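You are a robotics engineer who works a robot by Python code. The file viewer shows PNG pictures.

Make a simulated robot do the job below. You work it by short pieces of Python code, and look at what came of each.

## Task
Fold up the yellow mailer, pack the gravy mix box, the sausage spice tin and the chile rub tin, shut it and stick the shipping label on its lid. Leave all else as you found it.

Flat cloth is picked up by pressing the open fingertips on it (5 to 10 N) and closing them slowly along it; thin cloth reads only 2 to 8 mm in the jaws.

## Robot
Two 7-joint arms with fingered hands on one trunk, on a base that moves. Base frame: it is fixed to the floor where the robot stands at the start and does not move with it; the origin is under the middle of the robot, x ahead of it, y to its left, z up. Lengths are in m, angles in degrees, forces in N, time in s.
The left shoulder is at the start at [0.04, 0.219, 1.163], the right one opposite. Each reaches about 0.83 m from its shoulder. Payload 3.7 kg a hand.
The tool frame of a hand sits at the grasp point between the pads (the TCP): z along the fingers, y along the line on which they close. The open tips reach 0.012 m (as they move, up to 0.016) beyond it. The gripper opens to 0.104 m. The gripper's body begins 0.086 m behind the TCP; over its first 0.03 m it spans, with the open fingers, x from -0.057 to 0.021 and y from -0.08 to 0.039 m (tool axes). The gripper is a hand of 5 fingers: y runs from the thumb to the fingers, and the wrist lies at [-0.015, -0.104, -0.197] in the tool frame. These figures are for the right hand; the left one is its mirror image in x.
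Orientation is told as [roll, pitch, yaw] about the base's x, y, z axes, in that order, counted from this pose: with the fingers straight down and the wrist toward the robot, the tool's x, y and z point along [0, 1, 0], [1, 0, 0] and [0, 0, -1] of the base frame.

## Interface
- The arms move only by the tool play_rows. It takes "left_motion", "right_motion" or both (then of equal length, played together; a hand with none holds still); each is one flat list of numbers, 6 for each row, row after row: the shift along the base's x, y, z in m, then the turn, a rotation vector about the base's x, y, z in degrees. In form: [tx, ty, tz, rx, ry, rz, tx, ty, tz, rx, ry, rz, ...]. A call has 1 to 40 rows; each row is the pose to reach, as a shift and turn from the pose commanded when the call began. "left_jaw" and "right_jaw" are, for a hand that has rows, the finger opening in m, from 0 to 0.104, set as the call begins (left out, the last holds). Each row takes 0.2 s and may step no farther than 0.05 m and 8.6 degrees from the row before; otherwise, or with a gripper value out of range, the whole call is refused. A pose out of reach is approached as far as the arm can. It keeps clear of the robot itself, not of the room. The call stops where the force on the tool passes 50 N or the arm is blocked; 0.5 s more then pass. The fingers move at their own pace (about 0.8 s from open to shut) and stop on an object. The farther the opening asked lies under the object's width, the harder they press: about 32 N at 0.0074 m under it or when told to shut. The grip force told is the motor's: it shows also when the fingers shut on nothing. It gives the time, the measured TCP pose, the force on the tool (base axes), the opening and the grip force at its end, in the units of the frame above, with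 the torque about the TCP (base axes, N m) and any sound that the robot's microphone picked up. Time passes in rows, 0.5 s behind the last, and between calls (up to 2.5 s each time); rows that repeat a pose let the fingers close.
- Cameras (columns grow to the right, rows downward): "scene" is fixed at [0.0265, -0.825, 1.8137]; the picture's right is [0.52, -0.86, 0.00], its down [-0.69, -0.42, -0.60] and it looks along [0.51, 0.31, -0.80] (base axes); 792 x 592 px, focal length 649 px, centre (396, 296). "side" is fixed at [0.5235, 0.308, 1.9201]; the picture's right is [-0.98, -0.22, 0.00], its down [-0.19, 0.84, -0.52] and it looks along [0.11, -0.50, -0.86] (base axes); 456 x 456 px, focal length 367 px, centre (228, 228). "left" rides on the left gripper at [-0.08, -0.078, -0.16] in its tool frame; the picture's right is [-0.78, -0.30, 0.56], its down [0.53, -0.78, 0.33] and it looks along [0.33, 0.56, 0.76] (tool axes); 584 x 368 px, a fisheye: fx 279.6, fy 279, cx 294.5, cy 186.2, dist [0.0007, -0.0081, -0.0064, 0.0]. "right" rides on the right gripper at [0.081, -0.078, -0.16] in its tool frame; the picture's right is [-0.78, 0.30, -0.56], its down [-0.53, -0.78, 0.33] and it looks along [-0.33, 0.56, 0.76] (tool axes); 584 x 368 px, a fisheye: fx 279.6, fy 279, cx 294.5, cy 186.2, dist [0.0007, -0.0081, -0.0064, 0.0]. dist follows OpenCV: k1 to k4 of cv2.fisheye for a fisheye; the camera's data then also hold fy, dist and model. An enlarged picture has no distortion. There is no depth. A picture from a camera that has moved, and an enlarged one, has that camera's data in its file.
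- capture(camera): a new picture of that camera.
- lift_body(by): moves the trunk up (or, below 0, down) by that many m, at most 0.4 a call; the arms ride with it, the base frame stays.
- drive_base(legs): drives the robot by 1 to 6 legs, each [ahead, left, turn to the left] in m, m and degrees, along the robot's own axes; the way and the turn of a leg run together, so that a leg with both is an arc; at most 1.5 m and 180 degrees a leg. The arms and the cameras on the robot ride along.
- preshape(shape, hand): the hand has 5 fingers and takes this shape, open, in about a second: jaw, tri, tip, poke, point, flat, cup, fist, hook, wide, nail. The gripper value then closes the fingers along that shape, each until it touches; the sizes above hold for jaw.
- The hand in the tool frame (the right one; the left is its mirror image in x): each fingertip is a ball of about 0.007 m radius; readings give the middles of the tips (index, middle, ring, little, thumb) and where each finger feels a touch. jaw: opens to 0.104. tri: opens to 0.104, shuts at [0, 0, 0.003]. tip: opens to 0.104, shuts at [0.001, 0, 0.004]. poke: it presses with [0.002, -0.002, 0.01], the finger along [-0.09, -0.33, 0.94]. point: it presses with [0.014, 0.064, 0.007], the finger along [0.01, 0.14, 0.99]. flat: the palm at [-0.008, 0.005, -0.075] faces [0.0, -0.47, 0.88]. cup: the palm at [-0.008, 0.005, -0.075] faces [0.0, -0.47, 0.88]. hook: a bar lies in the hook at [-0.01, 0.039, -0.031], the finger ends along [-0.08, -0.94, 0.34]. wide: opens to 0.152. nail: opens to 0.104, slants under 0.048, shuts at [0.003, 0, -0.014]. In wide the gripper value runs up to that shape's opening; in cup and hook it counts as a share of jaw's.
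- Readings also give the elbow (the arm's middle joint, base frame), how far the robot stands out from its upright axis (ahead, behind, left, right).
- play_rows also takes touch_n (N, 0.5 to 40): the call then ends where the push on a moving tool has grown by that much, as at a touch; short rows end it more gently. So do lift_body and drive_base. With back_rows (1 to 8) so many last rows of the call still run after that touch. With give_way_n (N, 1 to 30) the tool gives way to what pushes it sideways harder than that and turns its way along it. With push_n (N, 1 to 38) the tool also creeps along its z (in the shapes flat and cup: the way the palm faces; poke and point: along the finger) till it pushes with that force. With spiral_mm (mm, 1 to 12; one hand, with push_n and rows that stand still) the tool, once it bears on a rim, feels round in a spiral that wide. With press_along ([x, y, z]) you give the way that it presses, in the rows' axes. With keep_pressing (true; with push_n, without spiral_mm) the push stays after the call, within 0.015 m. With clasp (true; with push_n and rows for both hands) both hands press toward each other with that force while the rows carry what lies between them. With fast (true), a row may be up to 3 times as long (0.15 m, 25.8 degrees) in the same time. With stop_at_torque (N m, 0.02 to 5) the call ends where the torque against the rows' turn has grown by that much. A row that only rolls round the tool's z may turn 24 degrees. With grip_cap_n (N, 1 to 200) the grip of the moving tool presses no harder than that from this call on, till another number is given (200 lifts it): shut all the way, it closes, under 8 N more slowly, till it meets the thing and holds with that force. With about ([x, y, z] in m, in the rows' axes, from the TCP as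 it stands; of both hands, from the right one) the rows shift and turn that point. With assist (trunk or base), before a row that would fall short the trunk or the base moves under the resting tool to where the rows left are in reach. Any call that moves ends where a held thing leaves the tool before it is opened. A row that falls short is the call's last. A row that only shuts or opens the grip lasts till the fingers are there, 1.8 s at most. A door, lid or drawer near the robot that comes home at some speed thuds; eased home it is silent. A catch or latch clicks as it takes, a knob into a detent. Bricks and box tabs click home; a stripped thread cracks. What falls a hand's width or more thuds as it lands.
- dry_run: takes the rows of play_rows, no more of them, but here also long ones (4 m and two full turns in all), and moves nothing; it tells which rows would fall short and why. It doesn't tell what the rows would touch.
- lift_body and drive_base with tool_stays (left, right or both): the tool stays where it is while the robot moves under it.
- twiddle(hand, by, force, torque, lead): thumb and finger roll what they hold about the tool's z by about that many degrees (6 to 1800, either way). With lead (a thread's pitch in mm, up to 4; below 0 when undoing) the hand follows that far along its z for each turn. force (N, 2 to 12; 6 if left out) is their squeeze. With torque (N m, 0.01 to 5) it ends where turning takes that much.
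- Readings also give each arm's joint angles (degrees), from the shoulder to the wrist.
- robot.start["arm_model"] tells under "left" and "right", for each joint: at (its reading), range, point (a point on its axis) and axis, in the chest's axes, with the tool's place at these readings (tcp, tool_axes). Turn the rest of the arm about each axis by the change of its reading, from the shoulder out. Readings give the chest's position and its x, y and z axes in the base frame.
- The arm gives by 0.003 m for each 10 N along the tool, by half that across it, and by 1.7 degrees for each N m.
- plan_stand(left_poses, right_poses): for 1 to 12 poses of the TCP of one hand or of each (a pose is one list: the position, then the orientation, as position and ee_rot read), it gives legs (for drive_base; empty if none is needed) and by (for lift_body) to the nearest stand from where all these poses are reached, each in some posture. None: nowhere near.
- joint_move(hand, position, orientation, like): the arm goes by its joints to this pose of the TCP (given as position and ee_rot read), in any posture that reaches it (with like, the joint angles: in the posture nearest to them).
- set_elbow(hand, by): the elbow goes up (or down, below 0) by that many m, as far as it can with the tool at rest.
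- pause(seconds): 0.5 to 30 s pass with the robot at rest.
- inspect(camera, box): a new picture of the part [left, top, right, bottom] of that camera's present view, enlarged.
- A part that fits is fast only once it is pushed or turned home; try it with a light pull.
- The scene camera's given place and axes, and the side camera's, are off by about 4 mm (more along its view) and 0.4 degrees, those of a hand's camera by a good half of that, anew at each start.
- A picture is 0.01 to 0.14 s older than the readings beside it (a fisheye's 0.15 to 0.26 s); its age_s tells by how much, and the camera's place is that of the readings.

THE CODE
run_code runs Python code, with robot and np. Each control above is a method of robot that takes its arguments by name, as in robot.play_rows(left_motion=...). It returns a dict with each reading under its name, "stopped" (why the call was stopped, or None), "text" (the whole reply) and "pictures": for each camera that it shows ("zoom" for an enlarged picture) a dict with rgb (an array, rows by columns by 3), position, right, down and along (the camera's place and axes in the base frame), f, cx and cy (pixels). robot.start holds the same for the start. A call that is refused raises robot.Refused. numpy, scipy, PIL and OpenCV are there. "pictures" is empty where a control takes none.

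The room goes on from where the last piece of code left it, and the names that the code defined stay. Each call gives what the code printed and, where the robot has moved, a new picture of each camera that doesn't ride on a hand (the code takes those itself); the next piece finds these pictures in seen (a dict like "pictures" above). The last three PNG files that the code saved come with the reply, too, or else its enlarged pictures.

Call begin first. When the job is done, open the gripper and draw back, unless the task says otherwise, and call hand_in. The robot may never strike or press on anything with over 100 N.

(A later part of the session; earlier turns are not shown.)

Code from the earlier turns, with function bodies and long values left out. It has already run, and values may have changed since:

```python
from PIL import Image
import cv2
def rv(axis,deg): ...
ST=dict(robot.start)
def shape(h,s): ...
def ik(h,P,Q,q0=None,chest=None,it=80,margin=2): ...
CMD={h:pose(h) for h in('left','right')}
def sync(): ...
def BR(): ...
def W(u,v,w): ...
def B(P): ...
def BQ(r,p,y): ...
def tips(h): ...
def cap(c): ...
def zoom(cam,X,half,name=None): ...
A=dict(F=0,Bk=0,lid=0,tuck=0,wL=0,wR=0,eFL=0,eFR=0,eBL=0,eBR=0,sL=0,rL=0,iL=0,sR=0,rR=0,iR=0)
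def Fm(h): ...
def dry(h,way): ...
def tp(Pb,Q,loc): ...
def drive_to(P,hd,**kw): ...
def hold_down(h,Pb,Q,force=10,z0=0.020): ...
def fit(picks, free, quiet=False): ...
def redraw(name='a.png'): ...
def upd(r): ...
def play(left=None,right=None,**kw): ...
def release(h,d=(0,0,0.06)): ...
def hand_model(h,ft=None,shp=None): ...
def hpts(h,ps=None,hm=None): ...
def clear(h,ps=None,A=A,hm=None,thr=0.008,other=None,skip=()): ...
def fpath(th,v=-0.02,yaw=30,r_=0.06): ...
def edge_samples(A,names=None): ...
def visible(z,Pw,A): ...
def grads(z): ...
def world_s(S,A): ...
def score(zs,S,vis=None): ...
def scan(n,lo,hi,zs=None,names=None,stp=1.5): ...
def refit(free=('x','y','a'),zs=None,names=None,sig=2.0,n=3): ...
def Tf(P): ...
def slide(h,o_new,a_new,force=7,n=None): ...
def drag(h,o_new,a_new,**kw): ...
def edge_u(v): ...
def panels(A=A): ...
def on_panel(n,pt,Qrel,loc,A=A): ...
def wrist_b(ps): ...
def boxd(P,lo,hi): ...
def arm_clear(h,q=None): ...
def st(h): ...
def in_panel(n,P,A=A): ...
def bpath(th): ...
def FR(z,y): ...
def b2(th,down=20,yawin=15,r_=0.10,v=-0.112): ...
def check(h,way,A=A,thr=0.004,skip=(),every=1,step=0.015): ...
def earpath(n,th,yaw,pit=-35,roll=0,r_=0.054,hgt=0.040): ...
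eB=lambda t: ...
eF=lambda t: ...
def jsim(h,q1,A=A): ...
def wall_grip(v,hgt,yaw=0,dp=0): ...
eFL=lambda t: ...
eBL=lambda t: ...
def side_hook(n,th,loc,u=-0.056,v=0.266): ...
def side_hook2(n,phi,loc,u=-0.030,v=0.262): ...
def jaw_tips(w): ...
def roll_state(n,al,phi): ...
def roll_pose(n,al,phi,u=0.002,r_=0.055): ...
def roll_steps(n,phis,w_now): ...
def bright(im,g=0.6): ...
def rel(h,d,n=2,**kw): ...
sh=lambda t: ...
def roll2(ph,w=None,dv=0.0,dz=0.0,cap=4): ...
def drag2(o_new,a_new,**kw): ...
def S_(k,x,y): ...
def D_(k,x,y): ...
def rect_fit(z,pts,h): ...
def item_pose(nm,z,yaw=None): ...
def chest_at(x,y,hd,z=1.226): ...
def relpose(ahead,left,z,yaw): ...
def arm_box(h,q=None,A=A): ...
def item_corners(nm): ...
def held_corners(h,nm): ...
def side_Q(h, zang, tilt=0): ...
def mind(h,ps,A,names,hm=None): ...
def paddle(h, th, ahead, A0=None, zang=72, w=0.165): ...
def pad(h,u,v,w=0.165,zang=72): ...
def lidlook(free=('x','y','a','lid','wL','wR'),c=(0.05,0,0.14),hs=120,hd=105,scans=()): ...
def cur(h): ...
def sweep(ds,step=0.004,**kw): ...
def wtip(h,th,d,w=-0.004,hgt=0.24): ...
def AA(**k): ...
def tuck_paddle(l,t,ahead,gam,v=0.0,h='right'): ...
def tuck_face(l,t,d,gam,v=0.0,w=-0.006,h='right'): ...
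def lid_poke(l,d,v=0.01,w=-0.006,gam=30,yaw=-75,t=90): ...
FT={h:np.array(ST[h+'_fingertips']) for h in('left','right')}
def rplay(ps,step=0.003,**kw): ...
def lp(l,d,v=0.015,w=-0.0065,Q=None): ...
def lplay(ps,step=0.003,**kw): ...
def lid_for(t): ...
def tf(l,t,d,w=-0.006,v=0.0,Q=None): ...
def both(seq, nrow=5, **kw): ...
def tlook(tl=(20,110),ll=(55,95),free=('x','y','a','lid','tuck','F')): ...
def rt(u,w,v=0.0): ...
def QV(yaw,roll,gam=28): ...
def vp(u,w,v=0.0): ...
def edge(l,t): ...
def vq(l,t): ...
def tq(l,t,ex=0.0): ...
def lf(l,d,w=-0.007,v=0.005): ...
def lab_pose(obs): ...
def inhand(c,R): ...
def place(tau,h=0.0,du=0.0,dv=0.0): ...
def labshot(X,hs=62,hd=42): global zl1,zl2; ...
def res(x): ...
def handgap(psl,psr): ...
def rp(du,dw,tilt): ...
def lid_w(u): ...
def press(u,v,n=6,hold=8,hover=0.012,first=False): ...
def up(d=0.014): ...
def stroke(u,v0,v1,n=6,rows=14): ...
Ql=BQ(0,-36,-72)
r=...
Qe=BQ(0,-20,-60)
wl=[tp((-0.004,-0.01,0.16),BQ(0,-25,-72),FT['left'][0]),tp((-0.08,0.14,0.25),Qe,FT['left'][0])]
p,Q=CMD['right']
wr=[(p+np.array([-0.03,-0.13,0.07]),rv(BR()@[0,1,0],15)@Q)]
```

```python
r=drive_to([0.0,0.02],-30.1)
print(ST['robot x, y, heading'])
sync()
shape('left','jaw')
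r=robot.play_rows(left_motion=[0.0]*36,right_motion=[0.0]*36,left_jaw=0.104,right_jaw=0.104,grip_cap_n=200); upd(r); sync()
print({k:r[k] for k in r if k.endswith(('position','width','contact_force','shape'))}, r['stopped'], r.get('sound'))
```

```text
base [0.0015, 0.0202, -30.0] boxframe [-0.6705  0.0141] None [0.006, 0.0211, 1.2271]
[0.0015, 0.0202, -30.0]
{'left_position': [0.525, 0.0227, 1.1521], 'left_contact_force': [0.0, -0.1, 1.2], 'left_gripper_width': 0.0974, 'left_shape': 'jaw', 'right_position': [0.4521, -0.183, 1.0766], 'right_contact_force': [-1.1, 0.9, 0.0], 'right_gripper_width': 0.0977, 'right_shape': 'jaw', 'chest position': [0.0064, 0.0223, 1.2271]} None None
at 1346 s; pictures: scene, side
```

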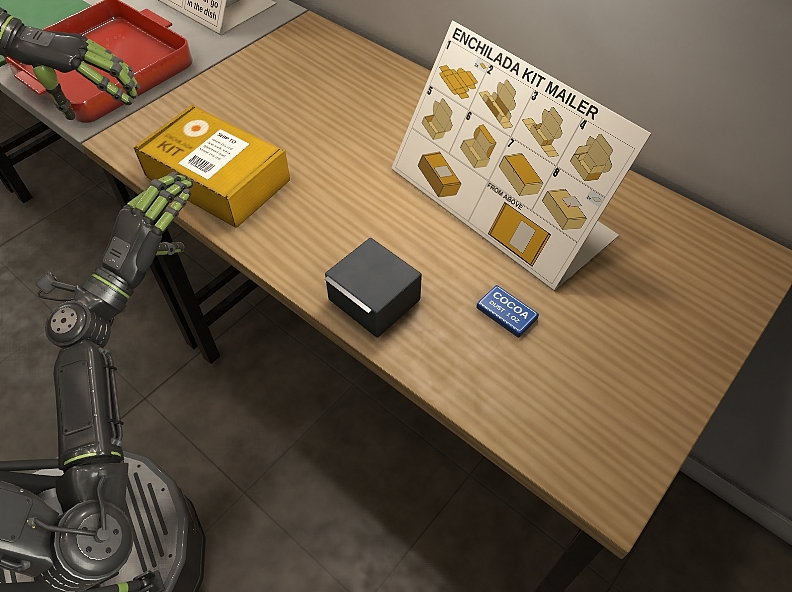

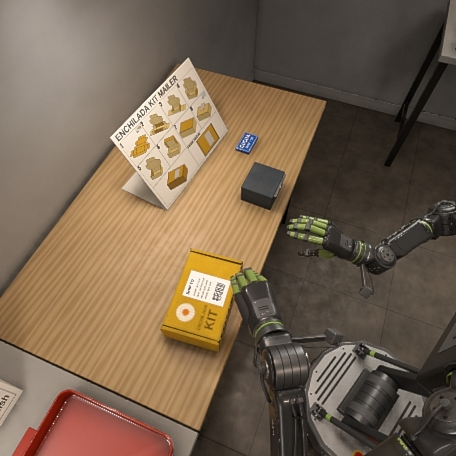

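```python
r=robot.pause(seconds=5); upd(r); print(r.get('sound'))
s0=robot.start['pictures']; now=cap('scene')['rgb']; nows=cap('side')['rgb']
top=np.hstack([s0['scene']['rgb'],now]); 
bot=np.hstack([s0['side']['rgb'],nows]); bot=np.pad(bot,((0,0),(0,top.shape[1]-bot.shape[1]),(0,0)))
Image.fromarray(np.vstack([top,bot])).save('a.png')
Image.fromarray(zoom('scene',W(0,0,0.05),90)['rgb']).save('b.png')
Image.fromarray(cv2.resize(zoom('side',W(0,0,0.05),60)['rgb'],None,fx=2,fy=2,interpolation=cv2.INTER_CUBIC)).save('c.png')
```

```text
None
at 1354 s; pictures: scene, side, a.png, b.png, c.png
```

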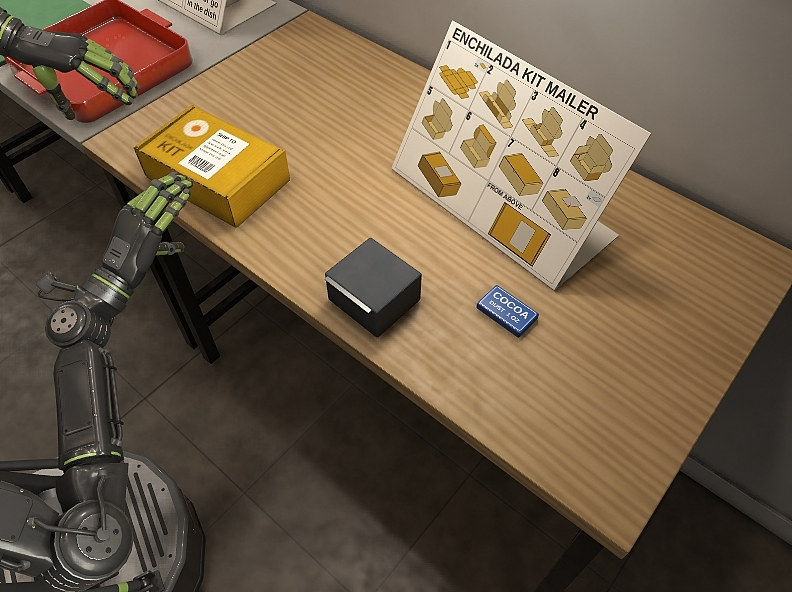

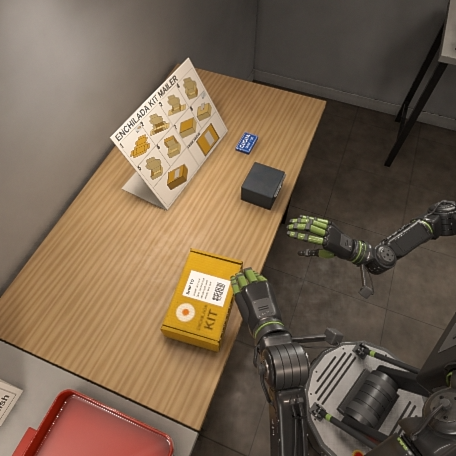

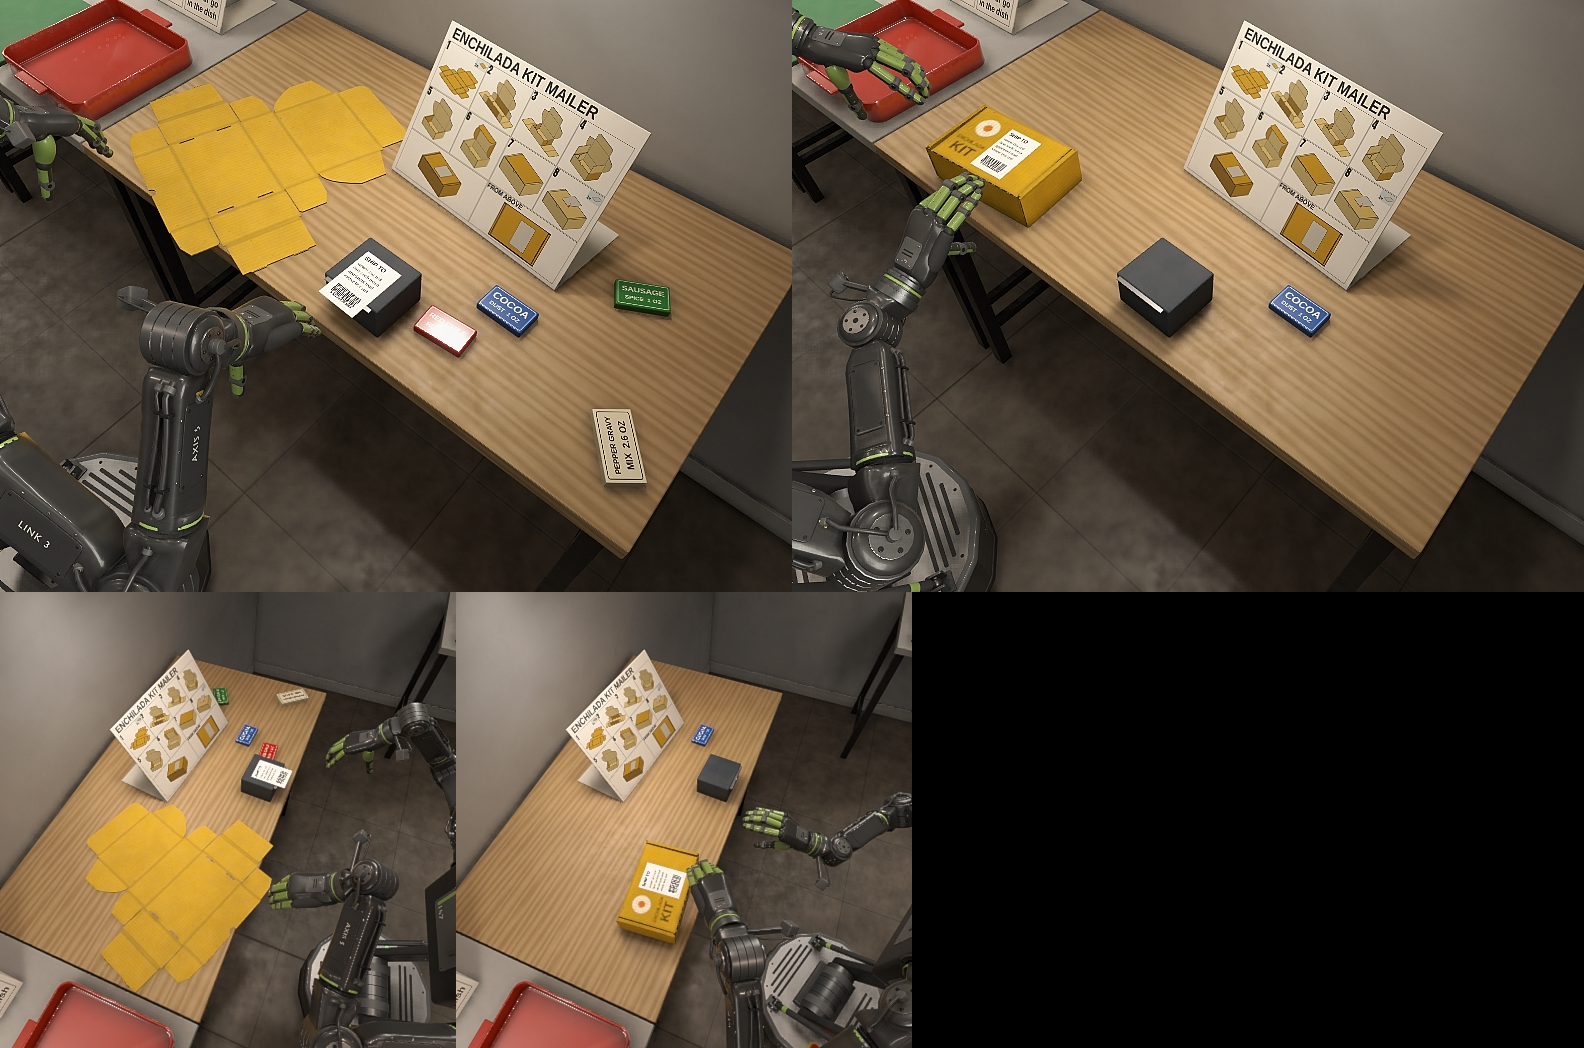

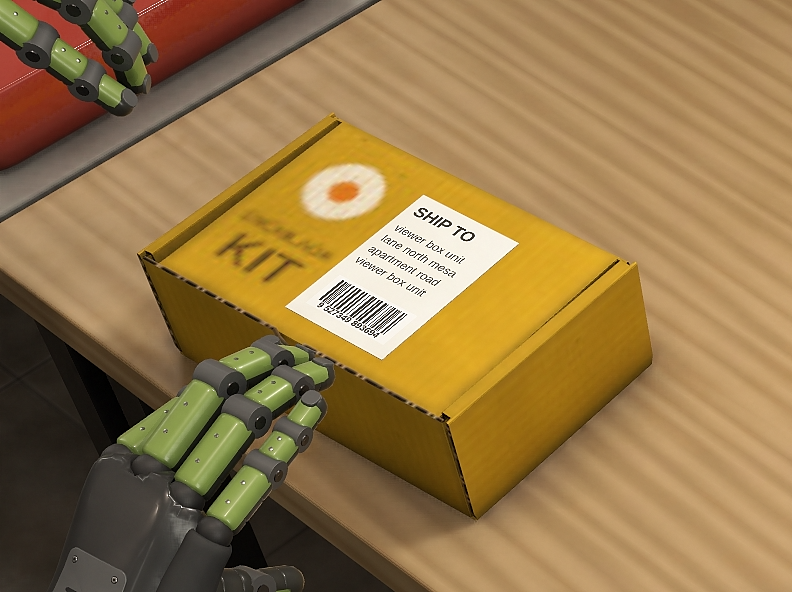

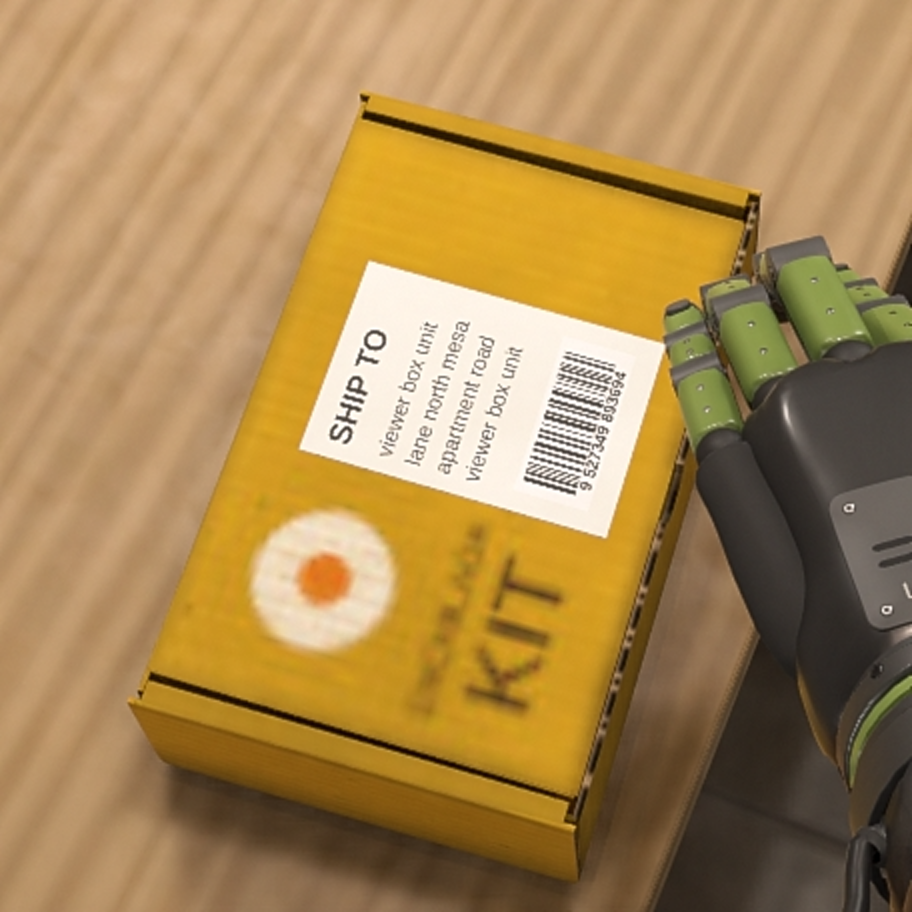

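Request:
hand_in()

```text
Handed in.
```

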